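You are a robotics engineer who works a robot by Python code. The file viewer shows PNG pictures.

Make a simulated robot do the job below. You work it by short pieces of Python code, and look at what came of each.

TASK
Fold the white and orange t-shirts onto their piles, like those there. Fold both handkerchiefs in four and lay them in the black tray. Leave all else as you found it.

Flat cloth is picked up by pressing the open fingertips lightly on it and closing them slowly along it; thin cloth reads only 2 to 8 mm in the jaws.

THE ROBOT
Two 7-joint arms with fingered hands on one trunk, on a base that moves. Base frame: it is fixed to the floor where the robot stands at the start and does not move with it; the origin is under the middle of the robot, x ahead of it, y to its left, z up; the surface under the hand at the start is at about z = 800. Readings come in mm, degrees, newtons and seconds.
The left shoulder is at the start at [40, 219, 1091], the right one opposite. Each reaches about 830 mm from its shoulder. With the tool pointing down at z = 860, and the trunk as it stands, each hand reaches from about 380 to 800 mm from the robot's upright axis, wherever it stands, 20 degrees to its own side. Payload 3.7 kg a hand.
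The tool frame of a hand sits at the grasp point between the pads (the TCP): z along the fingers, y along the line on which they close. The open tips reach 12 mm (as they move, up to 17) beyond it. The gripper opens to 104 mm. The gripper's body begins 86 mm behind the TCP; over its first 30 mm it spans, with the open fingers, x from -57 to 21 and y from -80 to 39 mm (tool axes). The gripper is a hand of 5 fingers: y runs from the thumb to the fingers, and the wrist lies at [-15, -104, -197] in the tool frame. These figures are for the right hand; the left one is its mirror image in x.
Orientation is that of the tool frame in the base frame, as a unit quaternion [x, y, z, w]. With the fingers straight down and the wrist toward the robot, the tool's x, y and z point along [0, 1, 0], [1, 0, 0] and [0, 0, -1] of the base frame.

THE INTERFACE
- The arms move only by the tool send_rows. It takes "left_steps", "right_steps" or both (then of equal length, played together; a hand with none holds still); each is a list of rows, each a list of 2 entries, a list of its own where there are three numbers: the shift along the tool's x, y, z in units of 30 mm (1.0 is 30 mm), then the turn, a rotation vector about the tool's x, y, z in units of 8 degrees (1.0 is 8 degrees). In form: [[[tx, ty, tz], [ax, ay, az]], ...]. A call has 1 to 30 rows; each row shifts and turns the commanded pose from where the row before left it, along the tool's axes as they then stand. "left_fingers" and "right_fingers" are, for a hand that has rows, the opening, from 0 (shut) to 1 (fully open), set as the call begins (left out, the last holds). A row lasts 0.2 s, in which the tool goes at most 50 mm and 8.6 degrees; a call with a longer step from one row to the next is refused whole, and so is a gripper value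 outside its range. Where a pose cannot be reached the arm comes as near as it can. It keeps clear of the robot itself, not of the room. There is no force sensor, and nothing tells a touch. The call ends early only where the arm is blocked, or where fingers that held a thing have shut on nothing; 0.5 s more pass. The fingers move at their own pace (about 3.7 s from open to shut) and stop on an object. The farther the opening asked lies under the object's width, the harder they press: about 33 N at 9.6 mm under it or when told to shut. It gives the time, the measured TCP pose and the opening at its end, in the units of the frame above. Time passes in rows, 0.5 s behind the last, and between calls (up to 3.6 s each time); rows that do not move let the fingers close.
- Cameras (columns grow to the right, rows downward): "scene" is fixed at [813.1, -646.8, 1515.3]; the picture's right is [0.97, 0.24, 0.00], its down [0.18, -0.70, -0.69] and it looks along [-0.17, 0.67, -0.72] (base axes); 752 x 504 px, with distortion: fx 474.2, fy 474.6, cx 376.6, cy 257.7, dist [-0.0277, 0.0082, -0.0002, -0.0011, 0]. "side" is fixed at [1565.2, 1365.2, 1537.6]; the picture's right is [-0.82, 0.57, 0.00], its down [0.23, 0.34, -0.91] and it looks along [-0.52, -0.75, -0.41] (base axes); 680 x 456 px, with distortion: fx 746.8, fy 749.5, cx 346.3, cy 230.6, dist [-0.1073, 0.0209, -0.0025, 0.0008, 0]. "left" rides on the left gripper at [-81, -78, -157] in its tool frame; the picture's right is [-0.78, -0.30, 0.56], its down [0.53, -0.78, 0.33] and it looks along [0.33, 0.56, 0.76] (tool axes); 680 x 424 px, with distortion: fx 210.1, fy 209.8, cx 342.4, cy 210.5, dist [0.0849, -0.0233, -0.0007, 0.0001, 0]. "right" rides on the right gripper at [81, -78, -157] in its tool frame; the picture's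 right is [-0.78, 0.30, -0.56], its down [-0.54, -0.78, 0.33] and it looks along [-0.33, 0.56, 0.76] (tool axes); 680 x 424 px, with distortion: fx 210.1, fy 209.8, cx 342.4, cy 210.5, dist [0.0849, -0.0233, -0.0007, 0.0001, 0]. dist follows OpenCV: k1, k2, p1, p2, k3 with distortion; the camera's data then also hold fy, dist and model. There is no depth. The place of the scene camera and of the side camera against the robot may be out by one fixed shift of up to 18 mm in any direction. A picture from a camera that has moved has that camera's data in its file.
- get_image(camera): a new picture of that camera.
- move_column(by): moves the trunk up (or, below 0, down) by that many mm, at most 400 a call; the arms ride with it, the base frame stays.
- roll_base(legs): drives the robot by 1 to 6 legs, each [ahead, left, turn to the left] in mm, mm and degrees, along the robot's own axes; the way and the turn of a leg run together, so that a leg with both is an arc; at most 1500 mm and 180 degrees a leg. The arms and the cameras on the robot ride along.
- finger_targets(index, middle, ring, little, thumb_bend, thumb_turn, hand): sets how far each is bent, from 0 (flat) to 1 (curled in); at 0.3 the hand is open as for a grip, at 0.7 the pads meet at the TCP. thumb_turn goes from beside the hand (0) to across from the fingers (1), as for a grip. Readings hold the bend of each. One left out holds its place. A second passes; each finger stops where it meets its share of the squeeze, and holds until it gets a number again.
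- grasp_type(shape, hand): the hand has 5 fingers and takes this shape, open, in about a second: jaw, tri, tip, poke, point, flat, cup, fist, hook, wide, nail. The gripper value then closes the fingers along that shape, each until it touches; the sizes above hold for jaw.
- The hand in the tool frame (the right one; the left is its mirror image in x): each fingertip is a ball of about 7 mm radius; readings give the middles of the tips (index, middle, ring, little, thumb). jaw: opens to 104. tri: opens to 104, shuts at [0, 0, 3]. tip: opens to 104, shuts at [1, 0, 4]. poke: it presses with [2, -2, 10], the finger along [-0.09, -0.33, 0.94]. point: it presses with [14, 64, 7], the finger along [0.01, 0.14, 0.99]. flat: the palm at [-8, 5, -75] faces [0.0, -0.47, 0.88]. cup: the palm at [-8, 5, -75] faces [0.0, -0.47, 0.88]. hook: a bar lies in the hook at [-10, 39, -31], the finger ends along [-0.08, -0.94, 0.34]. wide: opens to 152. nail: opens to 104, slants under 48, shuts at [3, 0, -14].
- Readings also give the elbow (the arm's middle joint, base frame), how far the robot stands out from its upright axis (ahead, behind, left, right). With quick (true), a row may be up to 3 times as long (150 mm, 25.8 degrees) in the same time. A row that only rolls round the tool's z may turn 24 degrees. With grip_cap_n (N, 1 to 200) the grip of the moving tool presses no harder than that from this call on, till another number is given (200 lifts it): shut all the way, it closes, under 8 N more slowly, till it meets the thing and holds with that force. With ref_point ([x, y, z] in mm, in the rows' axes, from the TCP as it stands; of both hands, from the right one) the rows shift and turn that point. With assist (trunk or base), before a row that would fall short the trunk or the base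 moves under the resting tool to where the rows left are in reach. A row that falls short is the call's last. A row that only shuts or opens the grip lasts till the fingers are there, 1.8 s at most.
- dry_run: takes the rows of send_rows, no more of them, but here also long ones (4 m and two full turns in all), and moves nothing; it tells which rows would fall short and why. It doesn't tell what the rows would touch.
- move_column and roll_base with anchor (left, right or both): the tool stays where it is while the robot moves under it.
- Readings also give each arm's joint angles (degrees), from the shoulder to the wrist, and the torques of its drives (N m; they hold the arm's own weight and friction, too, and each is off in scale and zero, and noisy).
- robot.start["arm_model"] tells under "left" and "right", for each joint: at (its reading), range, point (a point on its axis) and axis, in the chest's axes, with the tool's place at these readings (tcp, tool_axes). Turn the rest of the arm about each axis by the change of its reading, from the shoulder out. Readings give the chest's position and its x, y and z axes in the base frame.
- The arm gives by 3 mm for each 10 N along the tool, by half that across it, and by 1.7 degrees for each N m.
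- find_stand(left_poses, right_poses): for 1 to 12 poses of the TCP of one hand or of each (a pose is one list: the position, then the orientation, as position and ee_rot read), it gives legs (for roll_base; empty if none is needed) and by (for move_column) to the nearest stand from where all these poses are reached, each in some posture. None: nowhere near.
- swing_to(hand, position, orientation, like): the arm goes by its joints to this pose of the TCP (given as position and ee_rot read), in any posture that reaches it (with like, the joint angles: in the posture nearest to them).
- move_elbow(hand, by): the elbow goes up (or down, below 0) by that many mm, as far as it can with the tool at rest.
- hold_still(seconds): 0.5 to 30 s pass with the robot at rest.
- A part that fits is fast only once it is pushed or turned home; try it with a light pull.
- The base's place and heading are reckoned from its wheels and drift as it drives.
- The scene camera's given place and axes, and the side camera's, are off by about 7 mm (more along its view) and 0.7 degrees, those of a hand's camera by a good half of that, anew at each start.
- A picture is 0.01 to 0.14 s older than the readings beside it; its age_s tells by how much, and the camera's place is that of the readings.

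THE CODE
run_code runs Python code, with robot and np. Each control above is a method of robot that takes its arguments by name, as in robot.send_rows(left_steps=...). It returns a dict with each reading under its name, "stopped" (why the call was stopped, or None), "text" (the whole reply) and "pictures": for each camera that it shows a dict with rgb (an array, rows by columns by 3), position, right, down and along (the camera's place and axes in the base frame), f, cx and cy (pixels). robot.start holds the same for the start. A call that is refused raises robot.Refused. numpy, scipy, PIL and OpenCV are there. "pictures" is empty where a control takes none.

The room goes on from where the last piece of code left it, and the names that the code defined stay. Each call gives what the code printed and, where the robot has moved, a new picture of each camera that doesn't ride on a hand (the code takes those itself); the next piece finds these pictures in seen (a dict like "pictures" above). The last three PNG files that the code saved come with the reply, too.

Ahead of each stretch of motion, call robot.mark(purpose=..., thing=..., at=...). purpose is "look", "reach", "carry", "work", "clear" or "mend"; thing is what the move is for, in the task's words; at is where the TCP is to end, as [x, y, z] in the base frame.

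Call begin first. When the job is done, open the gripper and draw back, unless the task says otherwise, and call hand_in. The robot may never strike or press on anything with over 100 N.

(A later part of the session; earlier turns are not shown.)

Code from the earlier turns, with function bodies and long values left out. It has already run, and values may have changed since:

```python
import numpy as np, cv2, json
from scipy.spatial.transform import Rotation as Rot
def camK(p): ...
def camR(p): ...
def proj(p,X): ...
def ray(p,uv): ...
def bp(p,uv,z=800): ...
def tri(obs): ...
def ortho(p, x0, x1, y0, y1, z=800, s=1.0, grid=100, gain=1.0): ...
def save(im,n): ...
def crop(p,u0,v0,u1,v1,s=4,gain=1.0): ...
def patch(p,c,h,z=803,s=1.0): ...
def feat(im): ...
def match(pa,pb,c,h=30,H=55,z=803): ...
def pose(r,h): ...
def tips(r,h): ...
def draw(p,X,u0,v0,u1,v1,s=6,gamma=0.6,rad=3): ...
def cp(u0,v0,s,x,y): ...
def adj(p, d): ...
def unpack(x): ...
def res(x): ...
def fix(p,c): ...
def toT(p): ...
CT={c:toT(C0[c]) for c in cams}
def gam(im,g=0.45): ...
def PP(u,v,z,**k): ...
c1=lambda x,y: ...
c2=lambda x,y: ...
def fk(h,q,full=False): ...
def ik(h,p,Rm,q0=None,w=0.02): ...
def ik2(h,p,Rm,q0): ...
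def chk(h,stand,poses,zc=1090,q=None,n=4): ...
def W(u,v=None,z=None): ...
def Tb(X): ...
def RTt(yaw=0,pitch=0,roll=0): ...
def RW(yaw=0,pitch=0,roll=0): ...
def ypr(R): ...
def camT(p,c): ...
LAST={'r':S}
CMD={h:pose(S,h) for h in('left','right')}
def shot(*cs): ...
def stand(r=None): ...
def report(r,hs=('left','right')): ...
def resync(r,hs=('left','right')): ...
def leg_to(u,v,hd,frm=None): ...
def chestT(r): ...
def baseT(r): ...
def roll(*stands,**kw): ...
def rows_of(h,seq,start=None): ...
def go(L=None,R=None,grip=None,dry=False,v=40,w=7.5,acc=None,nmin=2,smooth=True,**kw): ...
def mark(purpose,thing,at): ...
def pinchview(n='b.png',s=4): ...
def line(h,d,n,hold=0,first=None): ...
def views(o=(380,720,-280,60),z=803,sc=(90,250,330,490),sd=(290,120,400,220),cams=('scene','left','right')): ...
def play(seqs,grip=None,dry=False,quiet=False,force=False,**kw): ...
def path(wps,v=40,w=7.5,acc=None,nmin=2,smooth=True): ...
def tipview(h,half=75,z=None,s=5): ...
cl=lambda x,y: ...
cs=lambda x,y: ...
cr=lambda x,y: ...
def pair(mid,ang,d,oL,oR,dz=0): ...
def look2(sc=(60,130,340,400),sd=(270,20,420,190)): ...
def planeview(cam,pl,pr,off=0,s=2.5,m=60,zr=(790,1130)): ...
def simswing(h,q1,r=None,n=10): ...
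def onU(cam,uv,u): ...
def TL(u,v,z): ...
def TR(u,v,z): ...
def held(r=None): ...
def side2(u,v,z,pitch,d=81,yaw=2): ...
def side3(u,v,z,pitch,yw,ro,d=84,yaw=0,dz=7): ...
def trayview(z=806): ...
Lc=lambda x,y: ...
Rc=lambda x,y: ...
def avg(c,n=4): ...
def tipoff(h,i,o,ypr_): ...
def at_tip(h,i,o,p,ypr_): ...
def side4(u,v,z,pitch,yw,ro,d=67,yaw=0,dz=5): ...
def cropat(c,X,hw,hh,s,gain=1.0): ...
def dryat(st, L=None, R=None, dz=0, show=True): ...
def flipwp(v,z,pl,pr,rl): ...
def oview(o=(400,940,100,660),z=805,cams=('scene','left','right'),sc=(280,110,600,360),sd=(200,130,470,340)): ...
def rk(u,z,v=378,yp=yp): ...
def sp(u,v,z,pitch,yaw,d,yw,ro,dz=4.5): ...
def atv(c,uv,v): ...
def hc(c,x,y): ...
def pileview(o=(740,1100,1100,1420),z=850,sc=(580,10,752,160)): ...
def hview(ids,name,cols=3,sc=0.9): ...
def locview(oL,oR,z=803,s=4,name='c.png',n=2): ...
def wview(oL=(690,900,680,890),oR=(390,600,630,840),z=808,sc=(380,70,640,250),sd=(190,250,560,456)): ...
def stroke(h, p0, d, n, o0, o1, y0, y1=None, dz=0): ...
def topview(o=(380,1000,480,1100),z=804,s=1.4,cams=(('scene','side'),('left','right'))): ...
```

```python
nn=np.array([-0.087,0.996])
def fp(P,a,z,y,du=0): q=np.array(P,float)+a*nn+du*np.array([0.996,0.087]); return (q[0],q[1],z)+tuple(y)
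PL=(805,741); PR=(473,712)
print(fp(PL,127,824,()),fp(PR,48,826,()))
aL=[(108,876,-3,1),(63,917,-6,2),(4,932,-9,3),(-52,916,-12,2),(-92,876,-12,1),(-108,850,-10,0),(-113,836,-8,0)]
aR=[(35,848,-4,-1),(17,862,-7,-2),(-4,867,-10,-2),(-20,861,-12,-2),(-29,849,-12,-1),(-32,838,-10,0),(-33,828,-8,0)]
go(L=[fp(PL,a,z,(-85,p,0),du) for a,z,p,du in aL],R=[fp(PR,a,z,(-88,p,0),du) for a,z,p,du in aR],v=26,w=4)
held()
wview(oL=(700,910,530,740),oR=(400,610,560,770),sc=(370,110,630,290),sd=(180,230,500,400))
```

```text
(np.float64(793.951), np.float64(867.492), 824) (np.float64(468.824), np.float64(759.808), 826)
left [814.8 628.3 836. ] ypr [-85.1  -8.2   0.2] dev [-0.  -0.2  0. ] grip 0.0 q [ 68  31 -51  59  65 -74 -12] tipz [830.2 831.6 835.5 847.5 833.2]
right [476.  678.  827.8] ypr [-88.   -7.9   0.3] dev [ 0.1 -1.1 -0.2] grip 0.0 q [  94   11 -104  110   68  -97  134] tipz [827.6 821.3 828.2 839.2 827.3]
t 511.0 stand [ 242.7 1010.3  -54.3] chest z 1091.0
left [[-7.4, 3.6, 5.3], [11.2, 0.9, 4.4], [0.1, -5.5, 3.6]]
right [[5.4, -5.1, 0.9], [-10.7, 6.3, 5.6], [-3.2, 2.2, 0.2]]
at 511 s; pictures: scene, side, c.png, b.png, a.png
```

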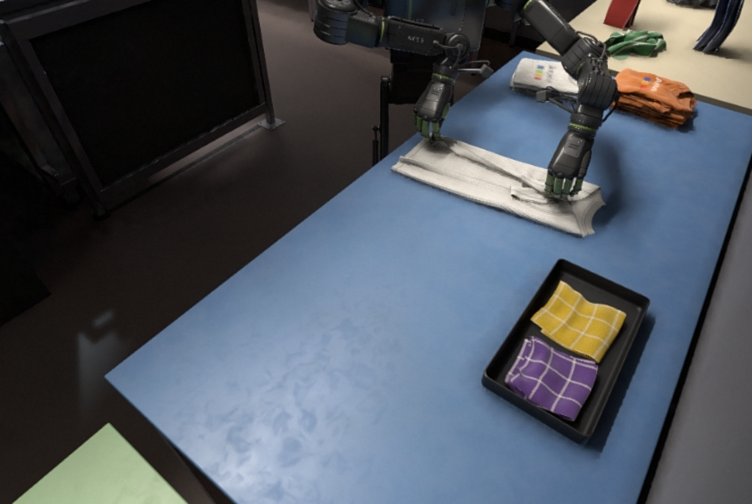

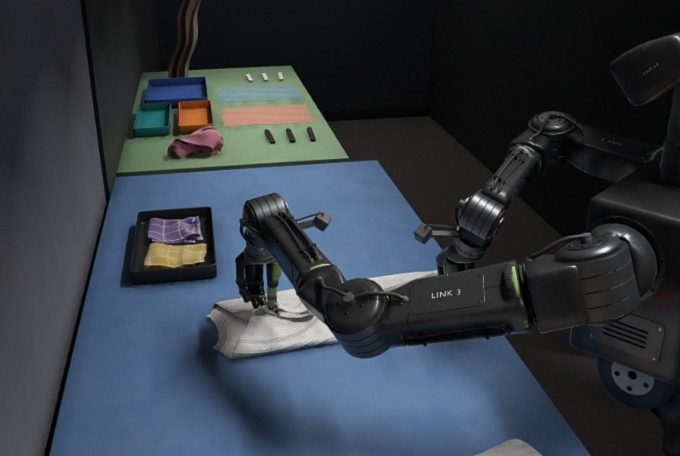

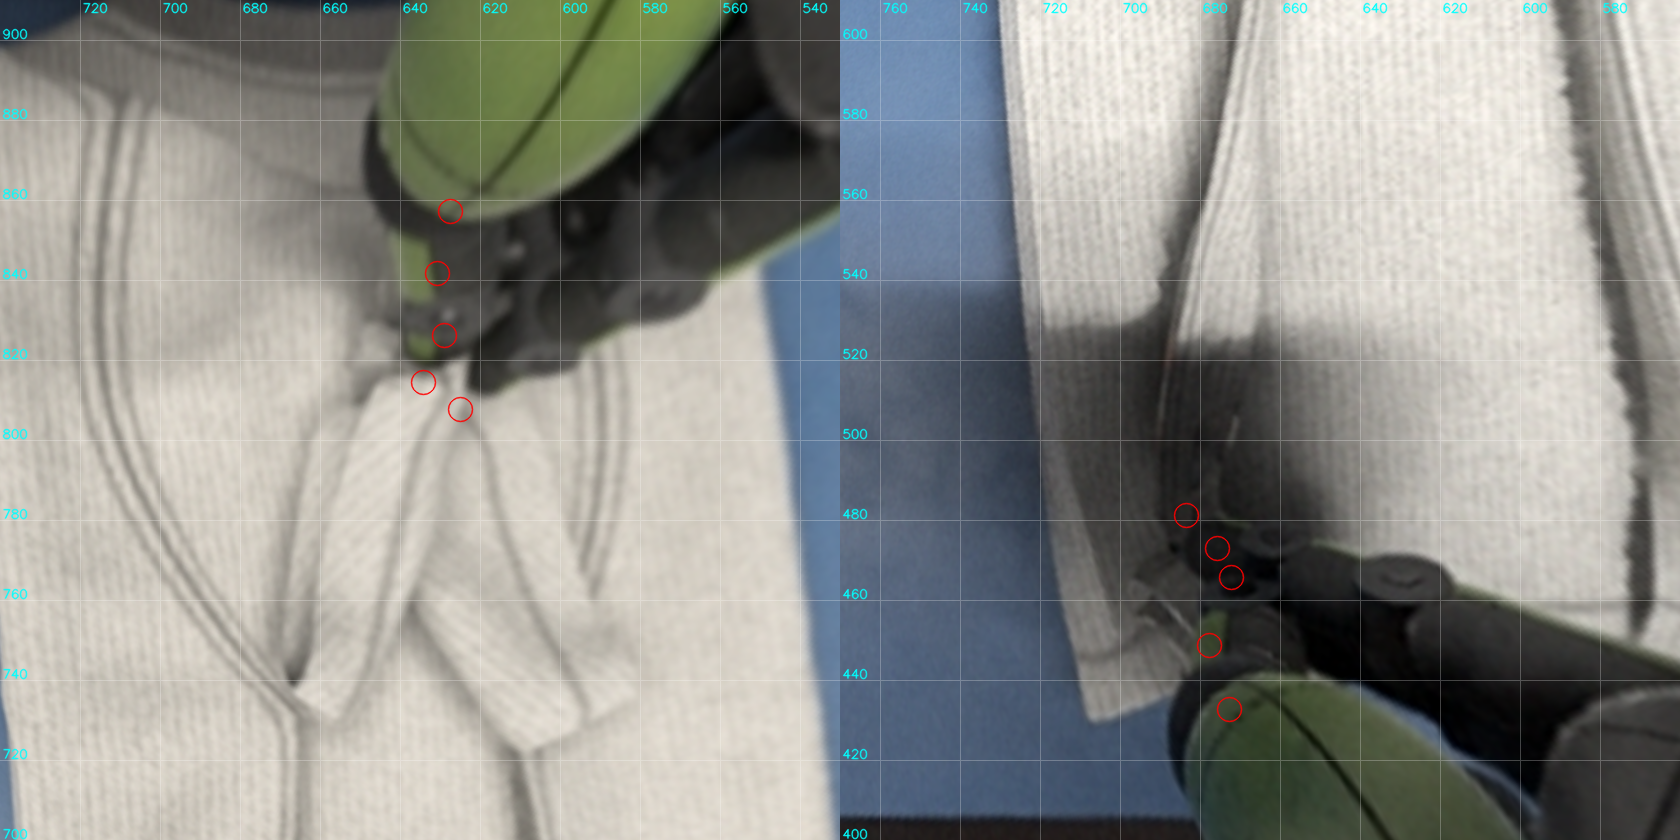

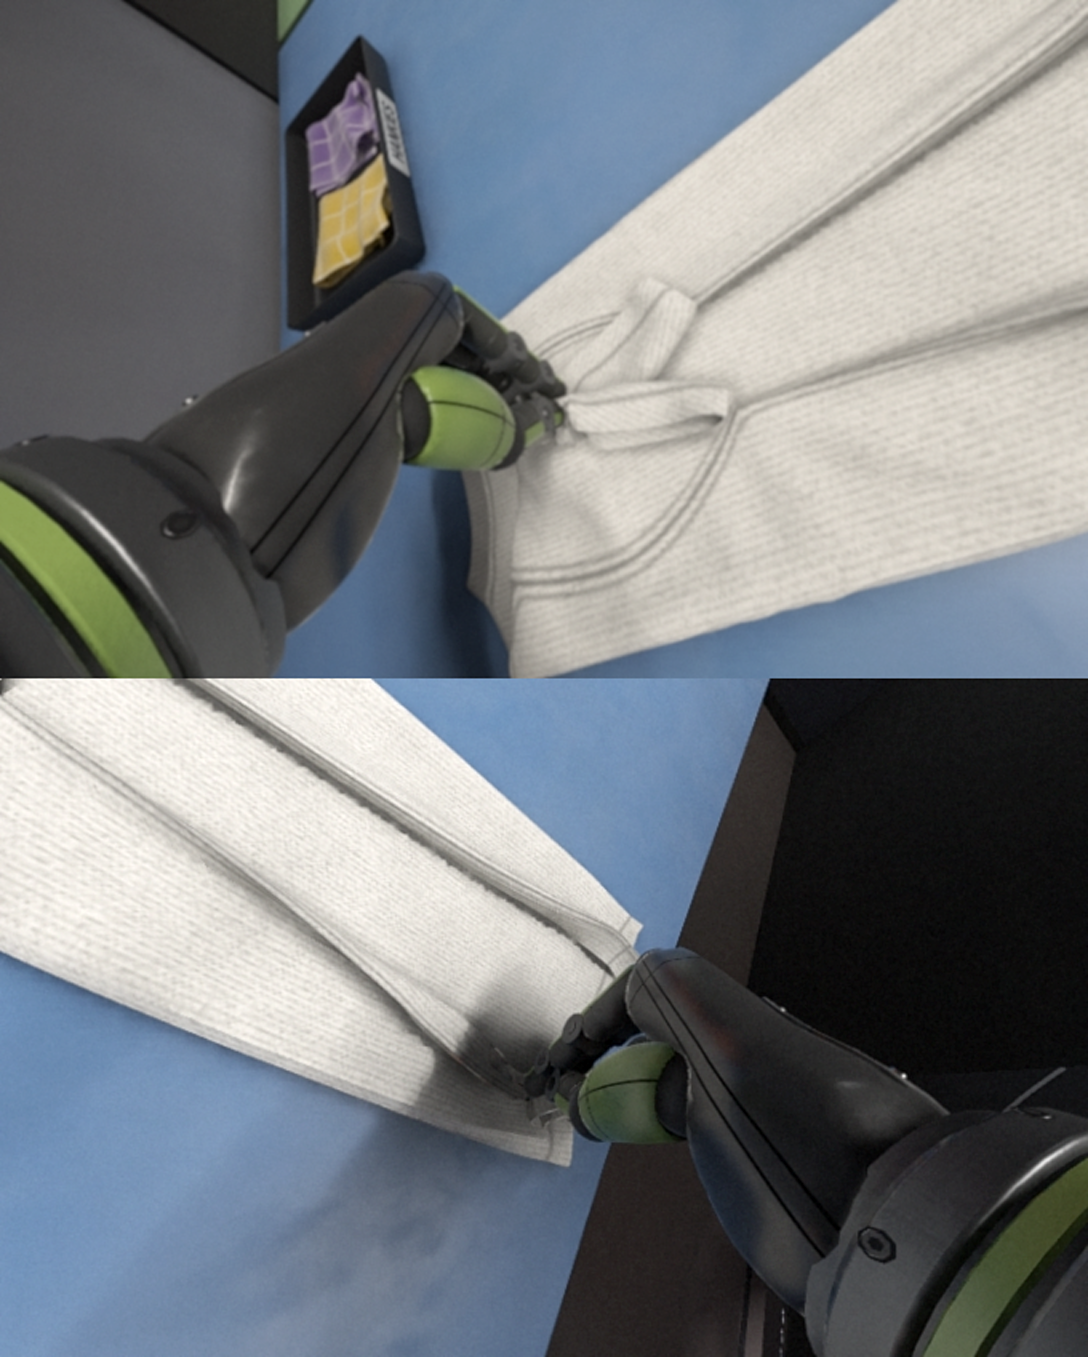

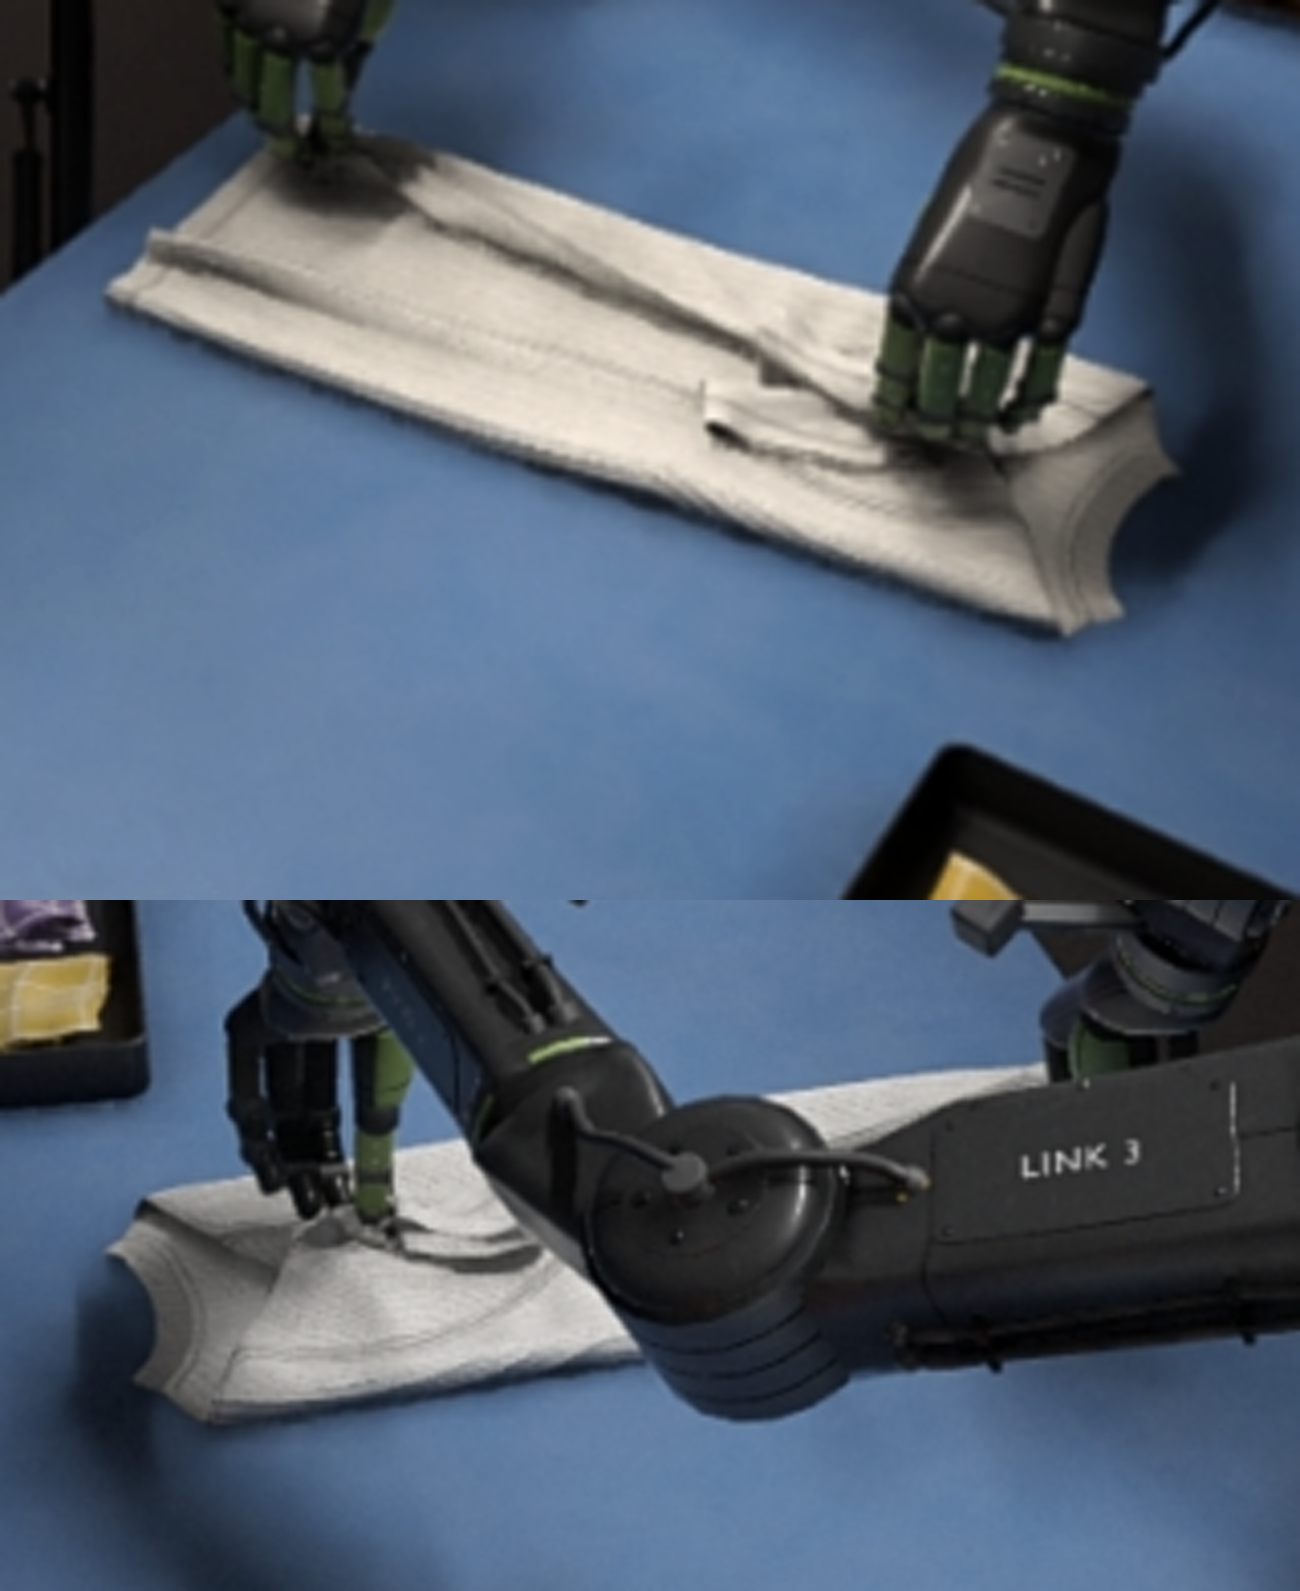

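```python
go(L=[fp(PL,-131,836,(-85,-8,0))],R=[fp(PR,-52,827,(-88,-8,0))],v=8,w=4)
play({'left':line('left',(1.2,-14,1),6,hold=1),'right':line('right',(1.2,-14,1),6,hold=1)},grip=34)
wview(oL=(700,910,530,740),oR=(400,610,560,770),sc=(370,110,630,290),sd=(180,230,500,400))
```

```text
left [816.3 610.  836.3] ypr [-85.1  -8.2   0.2] dev [-0.1 -0.5  0.3] grip 0.0 q [ 70  27 -52  53  66 -72 -15] tipz [830.5 831.9 835.8 847.8 833.5]
right [477.9 658.9 826.3] ypr [-88.1  -8.    0.3] dev [ 0.3 -1.3 -0.7] grip 0.0 q [  94   12 -105  108   67  -94  131] tipz [826.1 818.5 826.7 837.7 825.8]
t 512.8 stand [ 242.7 1010.3  -54.3] chest z 1090.8
left [817.4 595.6 837. ] ypr [-85.2  -8.2   0.2] dev [-0.2 -1.   0. ] grip 36.0 q [ 72  24 -53  47  65 -71 -17] tipz [829.8 829.8 834.1 845.7 836.9]
right [478.5 644.9 828.2] ypr [-88.1  -7.9   0.4] dev [-0.2 -1.3  0.2] grip 33.6 q [  95   14 -105  107   67  -93  129] tipz [820.9 820.7 824.5 836.9 829.1]
t 514.5 stand [ 242.7 1010.3  -54.3] chest z 1090.8
at 515 s; pictures: scene, side, c.png, b.png, a.png
```

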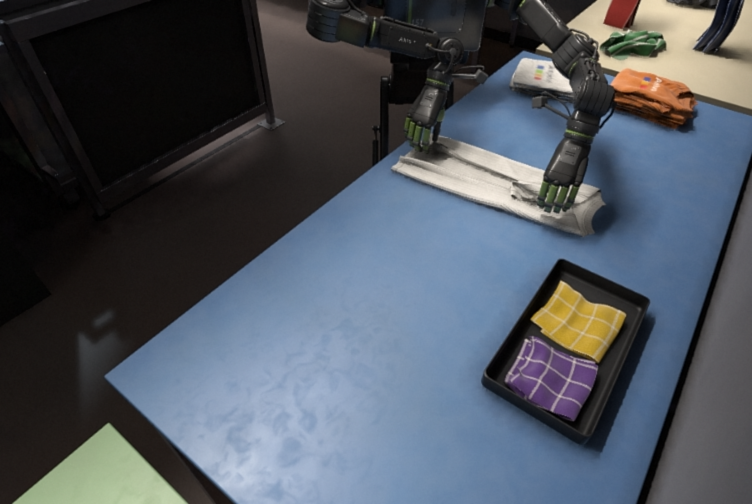

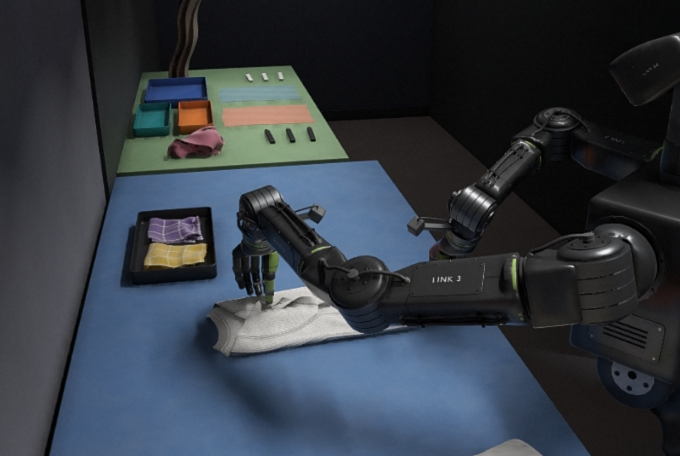

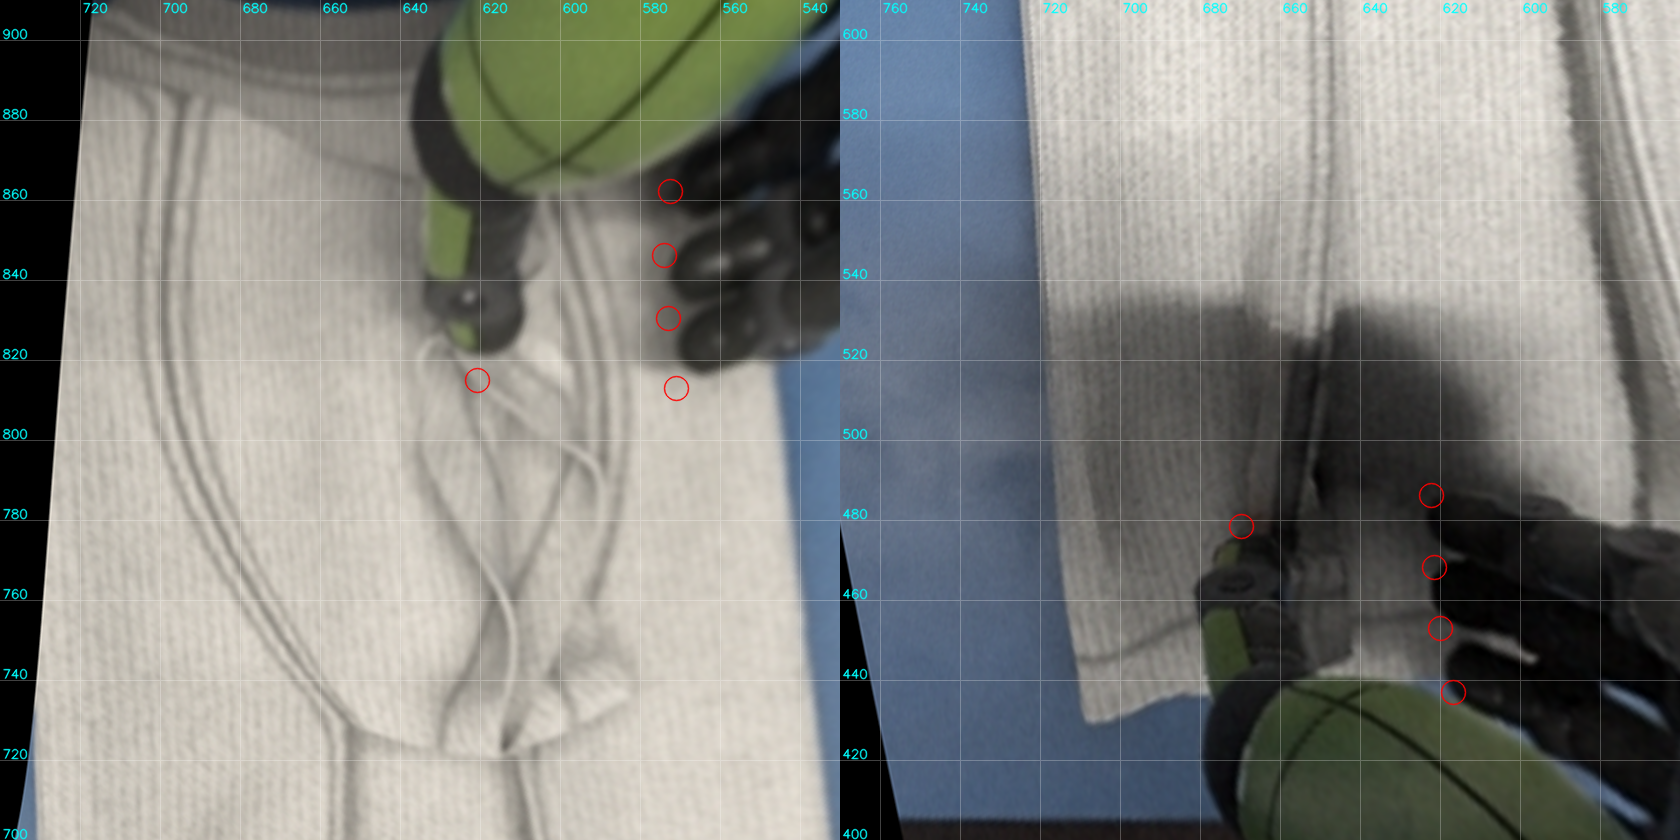

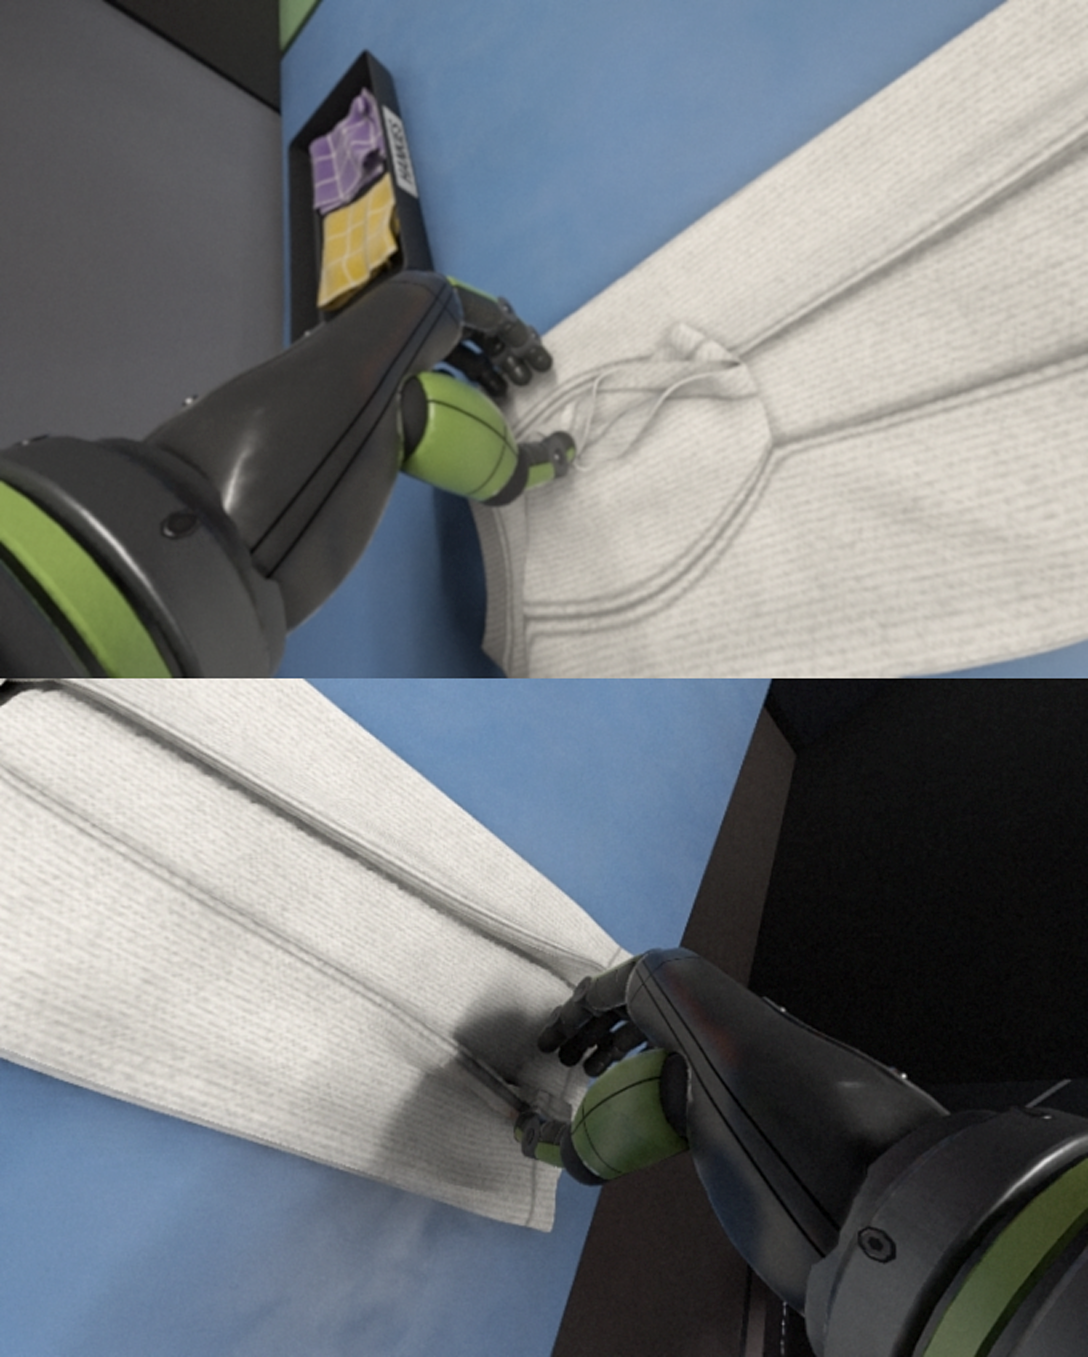

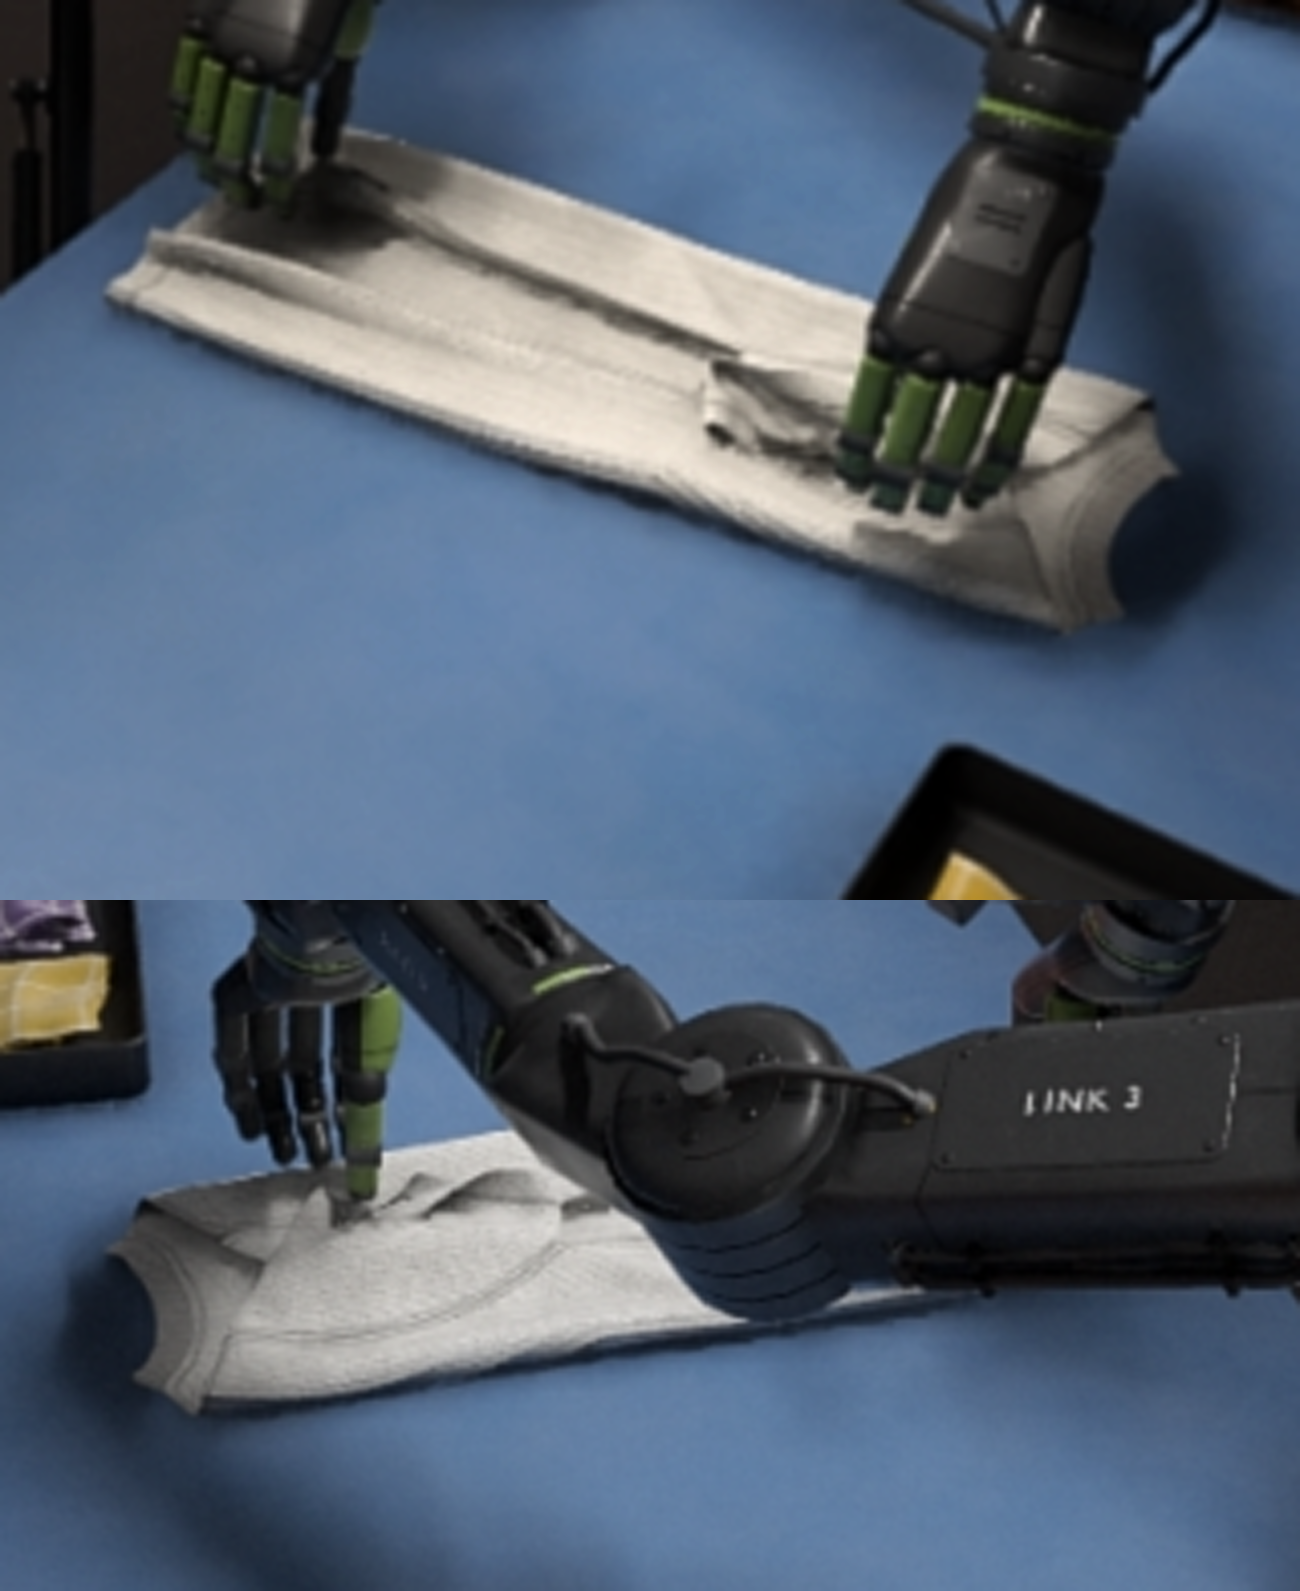

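```python
mark('clear','white t-shirt',(539,718,885))
st=stand(); c=np.array(st[:2])+412*np.array([np.cos(np.radians(st[2])),np.sin(np.radians(st[2]))])
Lp,Rp=sp(c[0],c[1],888,0,st[2],142,12,4)
print(np.round(Lp),np.round(Rp))
try:
    go(L=[(819,572,844,-85,-8,0),(800,570,885,-82,-5,0),(680,650,905,-74,0,-2),Lp],
       R=[(480,628,836,-88,-8,0),(478,616,868,-82,-5,0),(455,620,886,-60,0,2),Rp],v=36,w=6,grip=32)
except RuntimeError as e:
    print(e); go(L=[Lp],R=[Rp],v=36,w=6,grip=32)
topview(o=(380,1000,380,1000))
```

```text
[541. 717. 886. -66.   0.  -4.] [425. 634. 890. -42.   0.   4.]
left [540.3 715.8 886.3] ypr [-66.3   0.1  -3.8] dev [-0.4 -1.4  0.5] grip 32.8 q [ 58  34 -58 131  43 -99  65] tipz [883.  881.3 884.5 895.7 883.7]
right [425.8 632.7 890.1] ypr [-42.6  -0.    4.1] dev [ 0.4 -1.6 -0.1] grip 32.2 q [ 103   40 -105  131   56  -70   90] tipz [886.6 885.1 888.5 899.3 886.9]
t 518.3 stand [ 242.7 1010.3  -54.3] chest z 1089.9
at 518 s; pictures: scene, side, a.png, c.png
```

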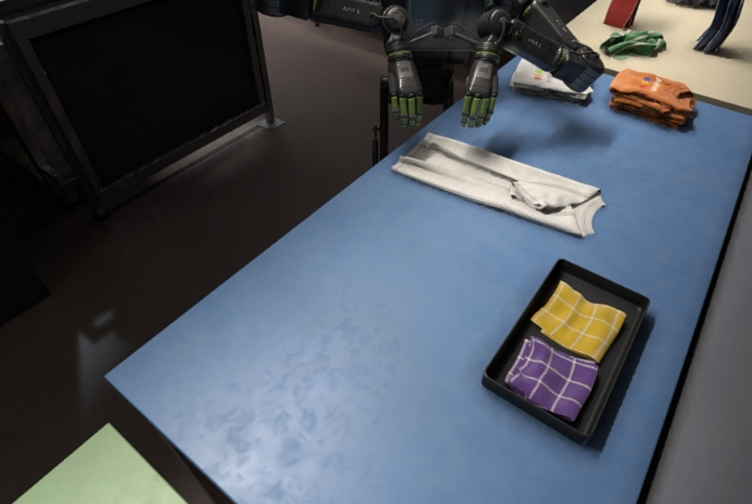

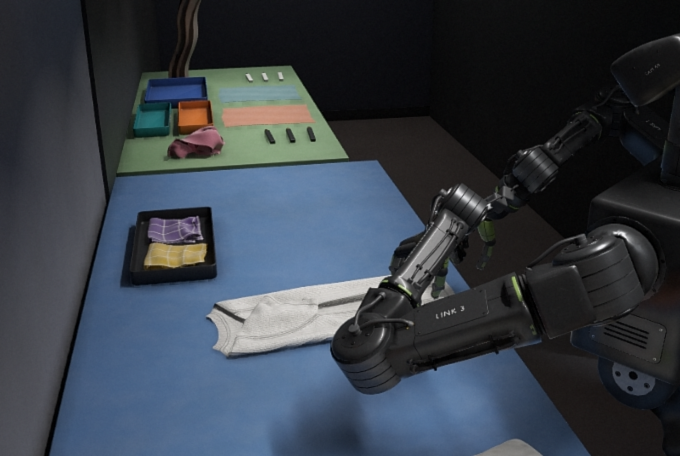

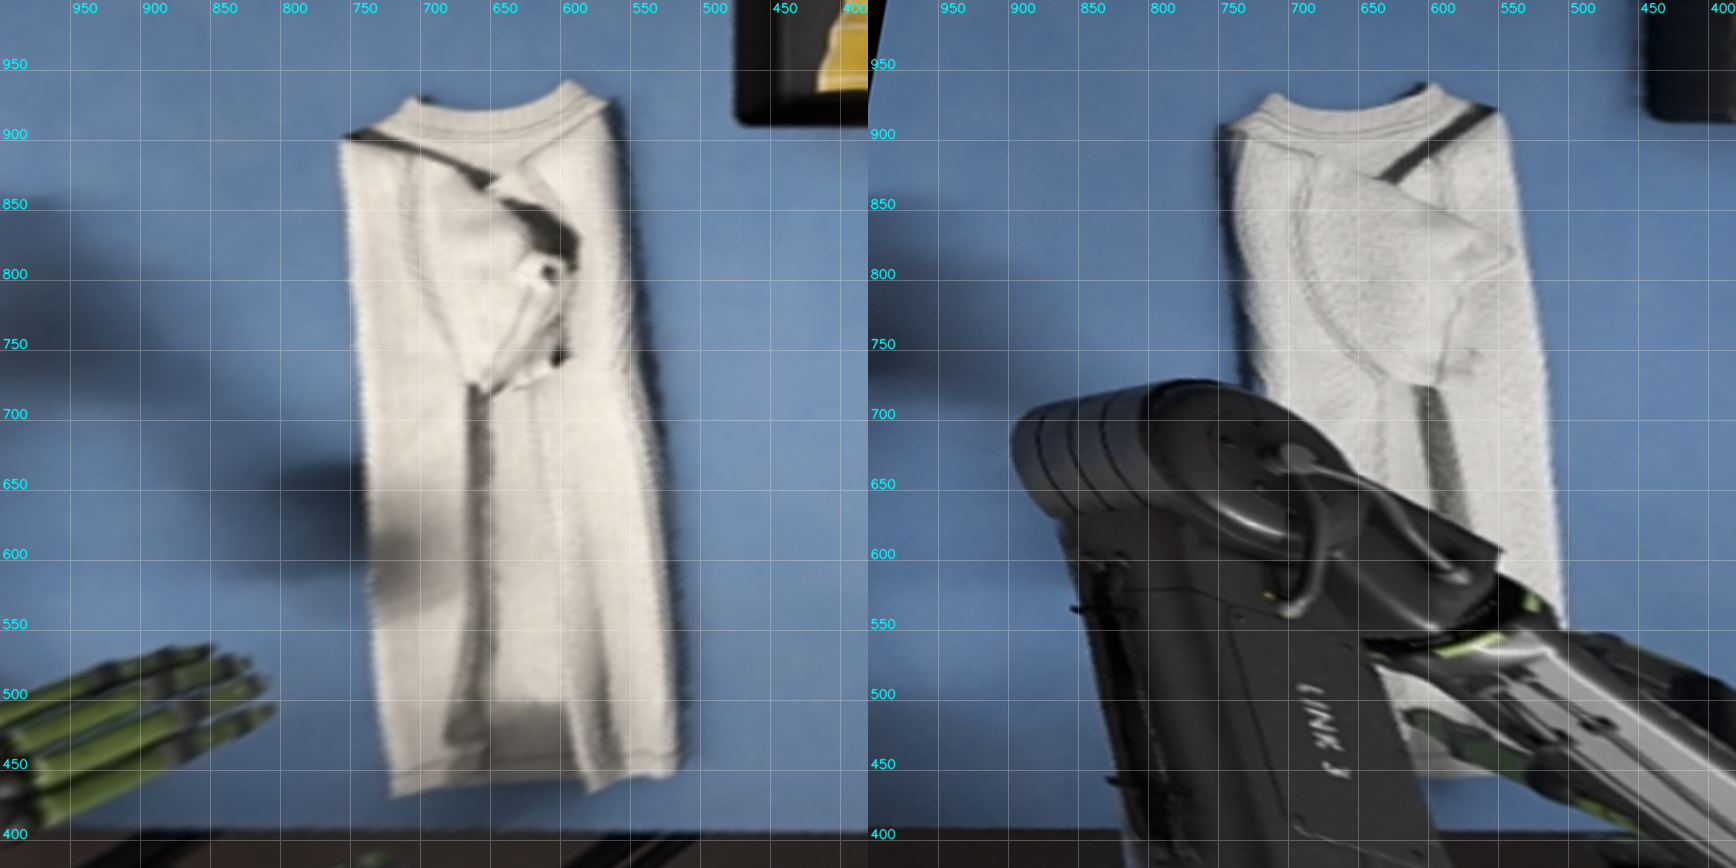

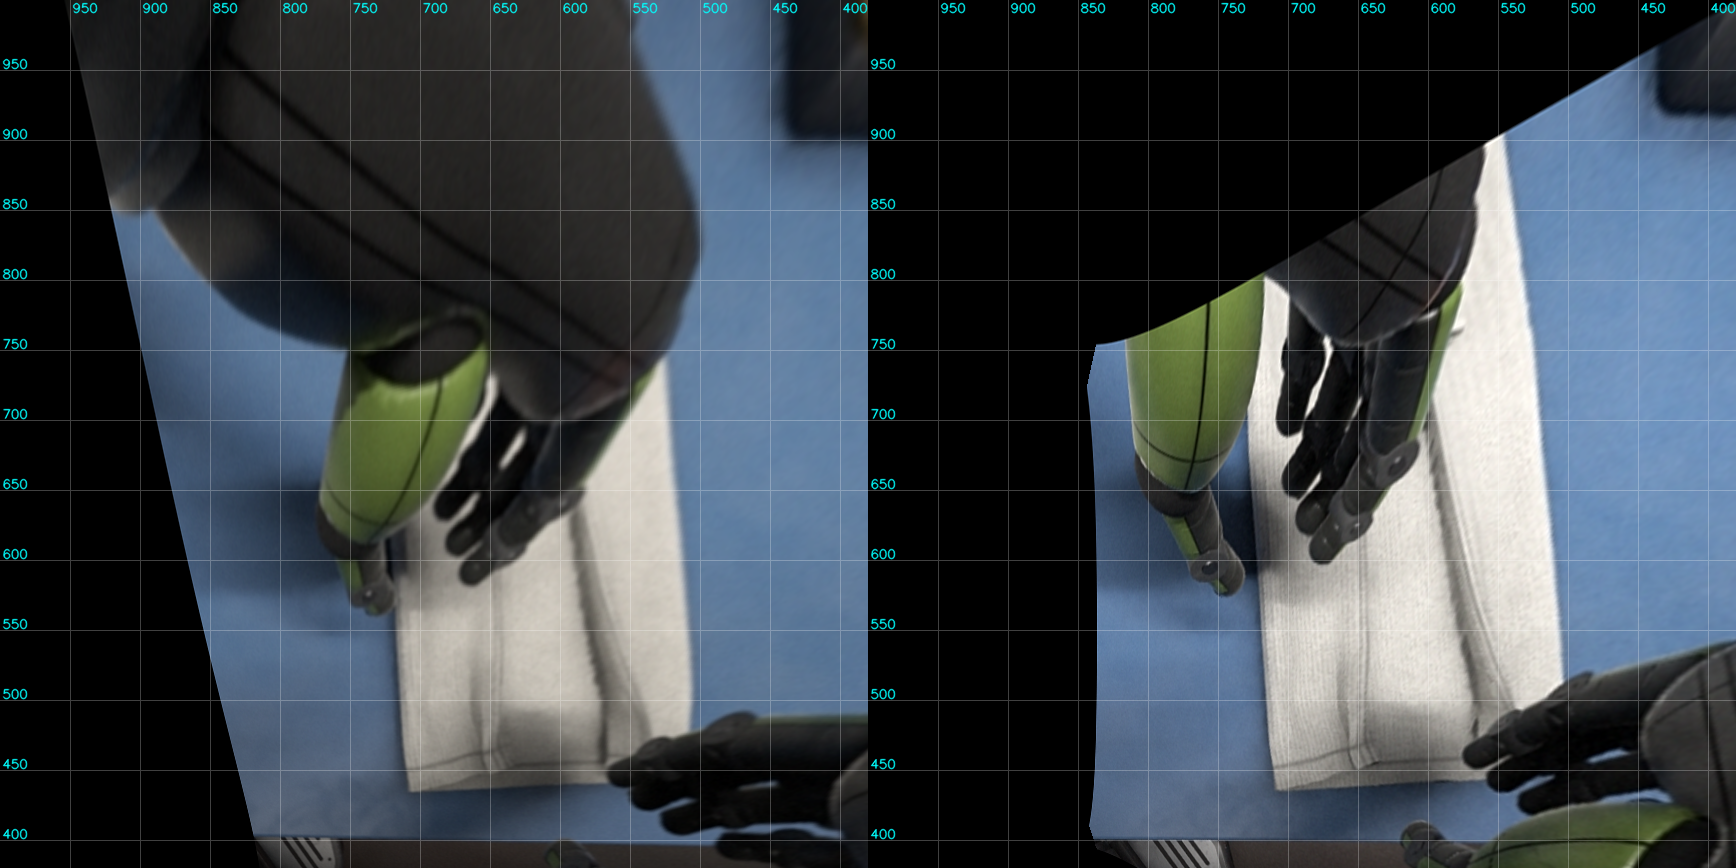

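```python
r=LAST['r']
for h in ('left','right'): print(h,Tb(np.array(r[h+'_elbow'])).round())
tgt=(62,574,5)
s0=stand(); leg=leg_to(*tgt); print(leg)
def sweep(P,leg,s0,n=6):
    rel=Rot.from_euler('z',-s0[2],degrees=True).apply(np.array(P)-[s0[0],s0[1],0]); out=[]
    for f in np.linspace(0,1,n+1):
        th=np.radians(leg[2])*f; d=Rot.from_euler('z',np.radians(s0[2])+th/2).apply([leg[0]*f,leg[1]*f,0])*np.sinc(th/2/np.pi)
        out.append((np.array([s0[0],s0[1],0])+d+Rot.from_euler('z',np.radians(s0[2])+th).apply(rel)).round().tolist())
    return out
print(sweep(Tb(np.array(r['left_elbow'])),leg,s0)); print(sweep([s0[0],s0[1],0],leg,s0)); print(sweep(Tb(CMD['left'][0]),leg,s0))
```

```text
left [ 715. 1007.  958.]
right [  82.  535. 1144.]
[18.602864470653998, -493.66806732821203, 59.300000000000004]
[[715.0, 1007.0, 958.0], [648.0, 1032.0, 958.0], [578.0, 1046.0, 958.0], [506.0, 1047.0, 958.0], [436.0, 1036.0, 958.0], [368.0, 1012.0, 958.0], [306.0, 978.0, 958.0]]
[[243.0, 1010.0, 0.0], [182.0, 954.0, 0.0], [132.0, 889.0, 0.0], [95.0, 816.0, 0.0], [70.0, 738.0, 0.0], [59.0, 656.0, 0.0], [62.0, 574.0, 0.0]]
[[541.0, 717.0, 886.0], [526.0, 717.0, 886.0], [512.0, 714.0, 886.0], [499.0, 709.0, 886.0], [486.0, 701.0, 886.0], [475.0, 692.0, 886.0], [466.0, 681.0, 886.0]]
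at 518 s; pictures: none, as the robot has not moved
```

```python
mark('reach','white t-shirt',(474,609,812))
roll(tgt)
Lp,Rp=sp(474,609,848,0,4,146,11,4)
go(L=[Lp],R=[Rp],v=20,w=4,grip=32)
locview((400,610,560,770),(400,610,450,660),z=806)
for h in ('left','right'): print(h,np.array([Tb(t) for t in tips(LAST['r'],h)]).round(1).tolist())
```

```text
left [461.2 688.  886.2] ypr [-5.2  0.1 -3.8] dev [0. 0. 0.] grip 32.8 q [ 58  34 -58 131  43 -99  65] tipz [883.  881.2 884.4 895.6 883.5]
right [478.5 547.7 890.5] ypr [18.3  0.   4.1] dev [0. 0. 0.] grip 32.2 q [ 103   40 -105  131   56  -70   90] tipz [887.  885.5 888.9 899.8 887.3]
t 521.4 stand [ 60.6 571.    6.5] chest z 1090.1
left [469.  681.7 845.7] ypr [-7.1 -0.1 -3.8] dev [ 0.1 -0.1 -0. ] grip 32.8 q [ 54  35 -61 128  37 -93  62] tipz [842.4 840.7 843.8 855.  843.1]
right [479.  535.2 850.2] ypr [15.1  0.2  4.2] dev [-0.1 -1.  -0. ] grip 32.2 q [  97   40 -108  131   47  -71   95] tipz [846.8 845.3 848.6 859.4 846.9]
t 523.4 stand [ 60.6 570.9   6.5] chest z 1090.0
left [[490.9, 672.6, 842.4], [492.8, 689.3, 840.7], [495.1, 705.5, 843.8], [499.5, 721.7, 855.0], [445.2, 684.8, 843.1]]
right [[499.7, 547.0, 846.8], [505.1, 530.9, 845.3], [508.1, 515.2, 848.6], [513.9, 499.9, 859.4], [455.2, 528.5, 846.9]]
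at 523 s; pictures: scene, side, c.png, b.png
```

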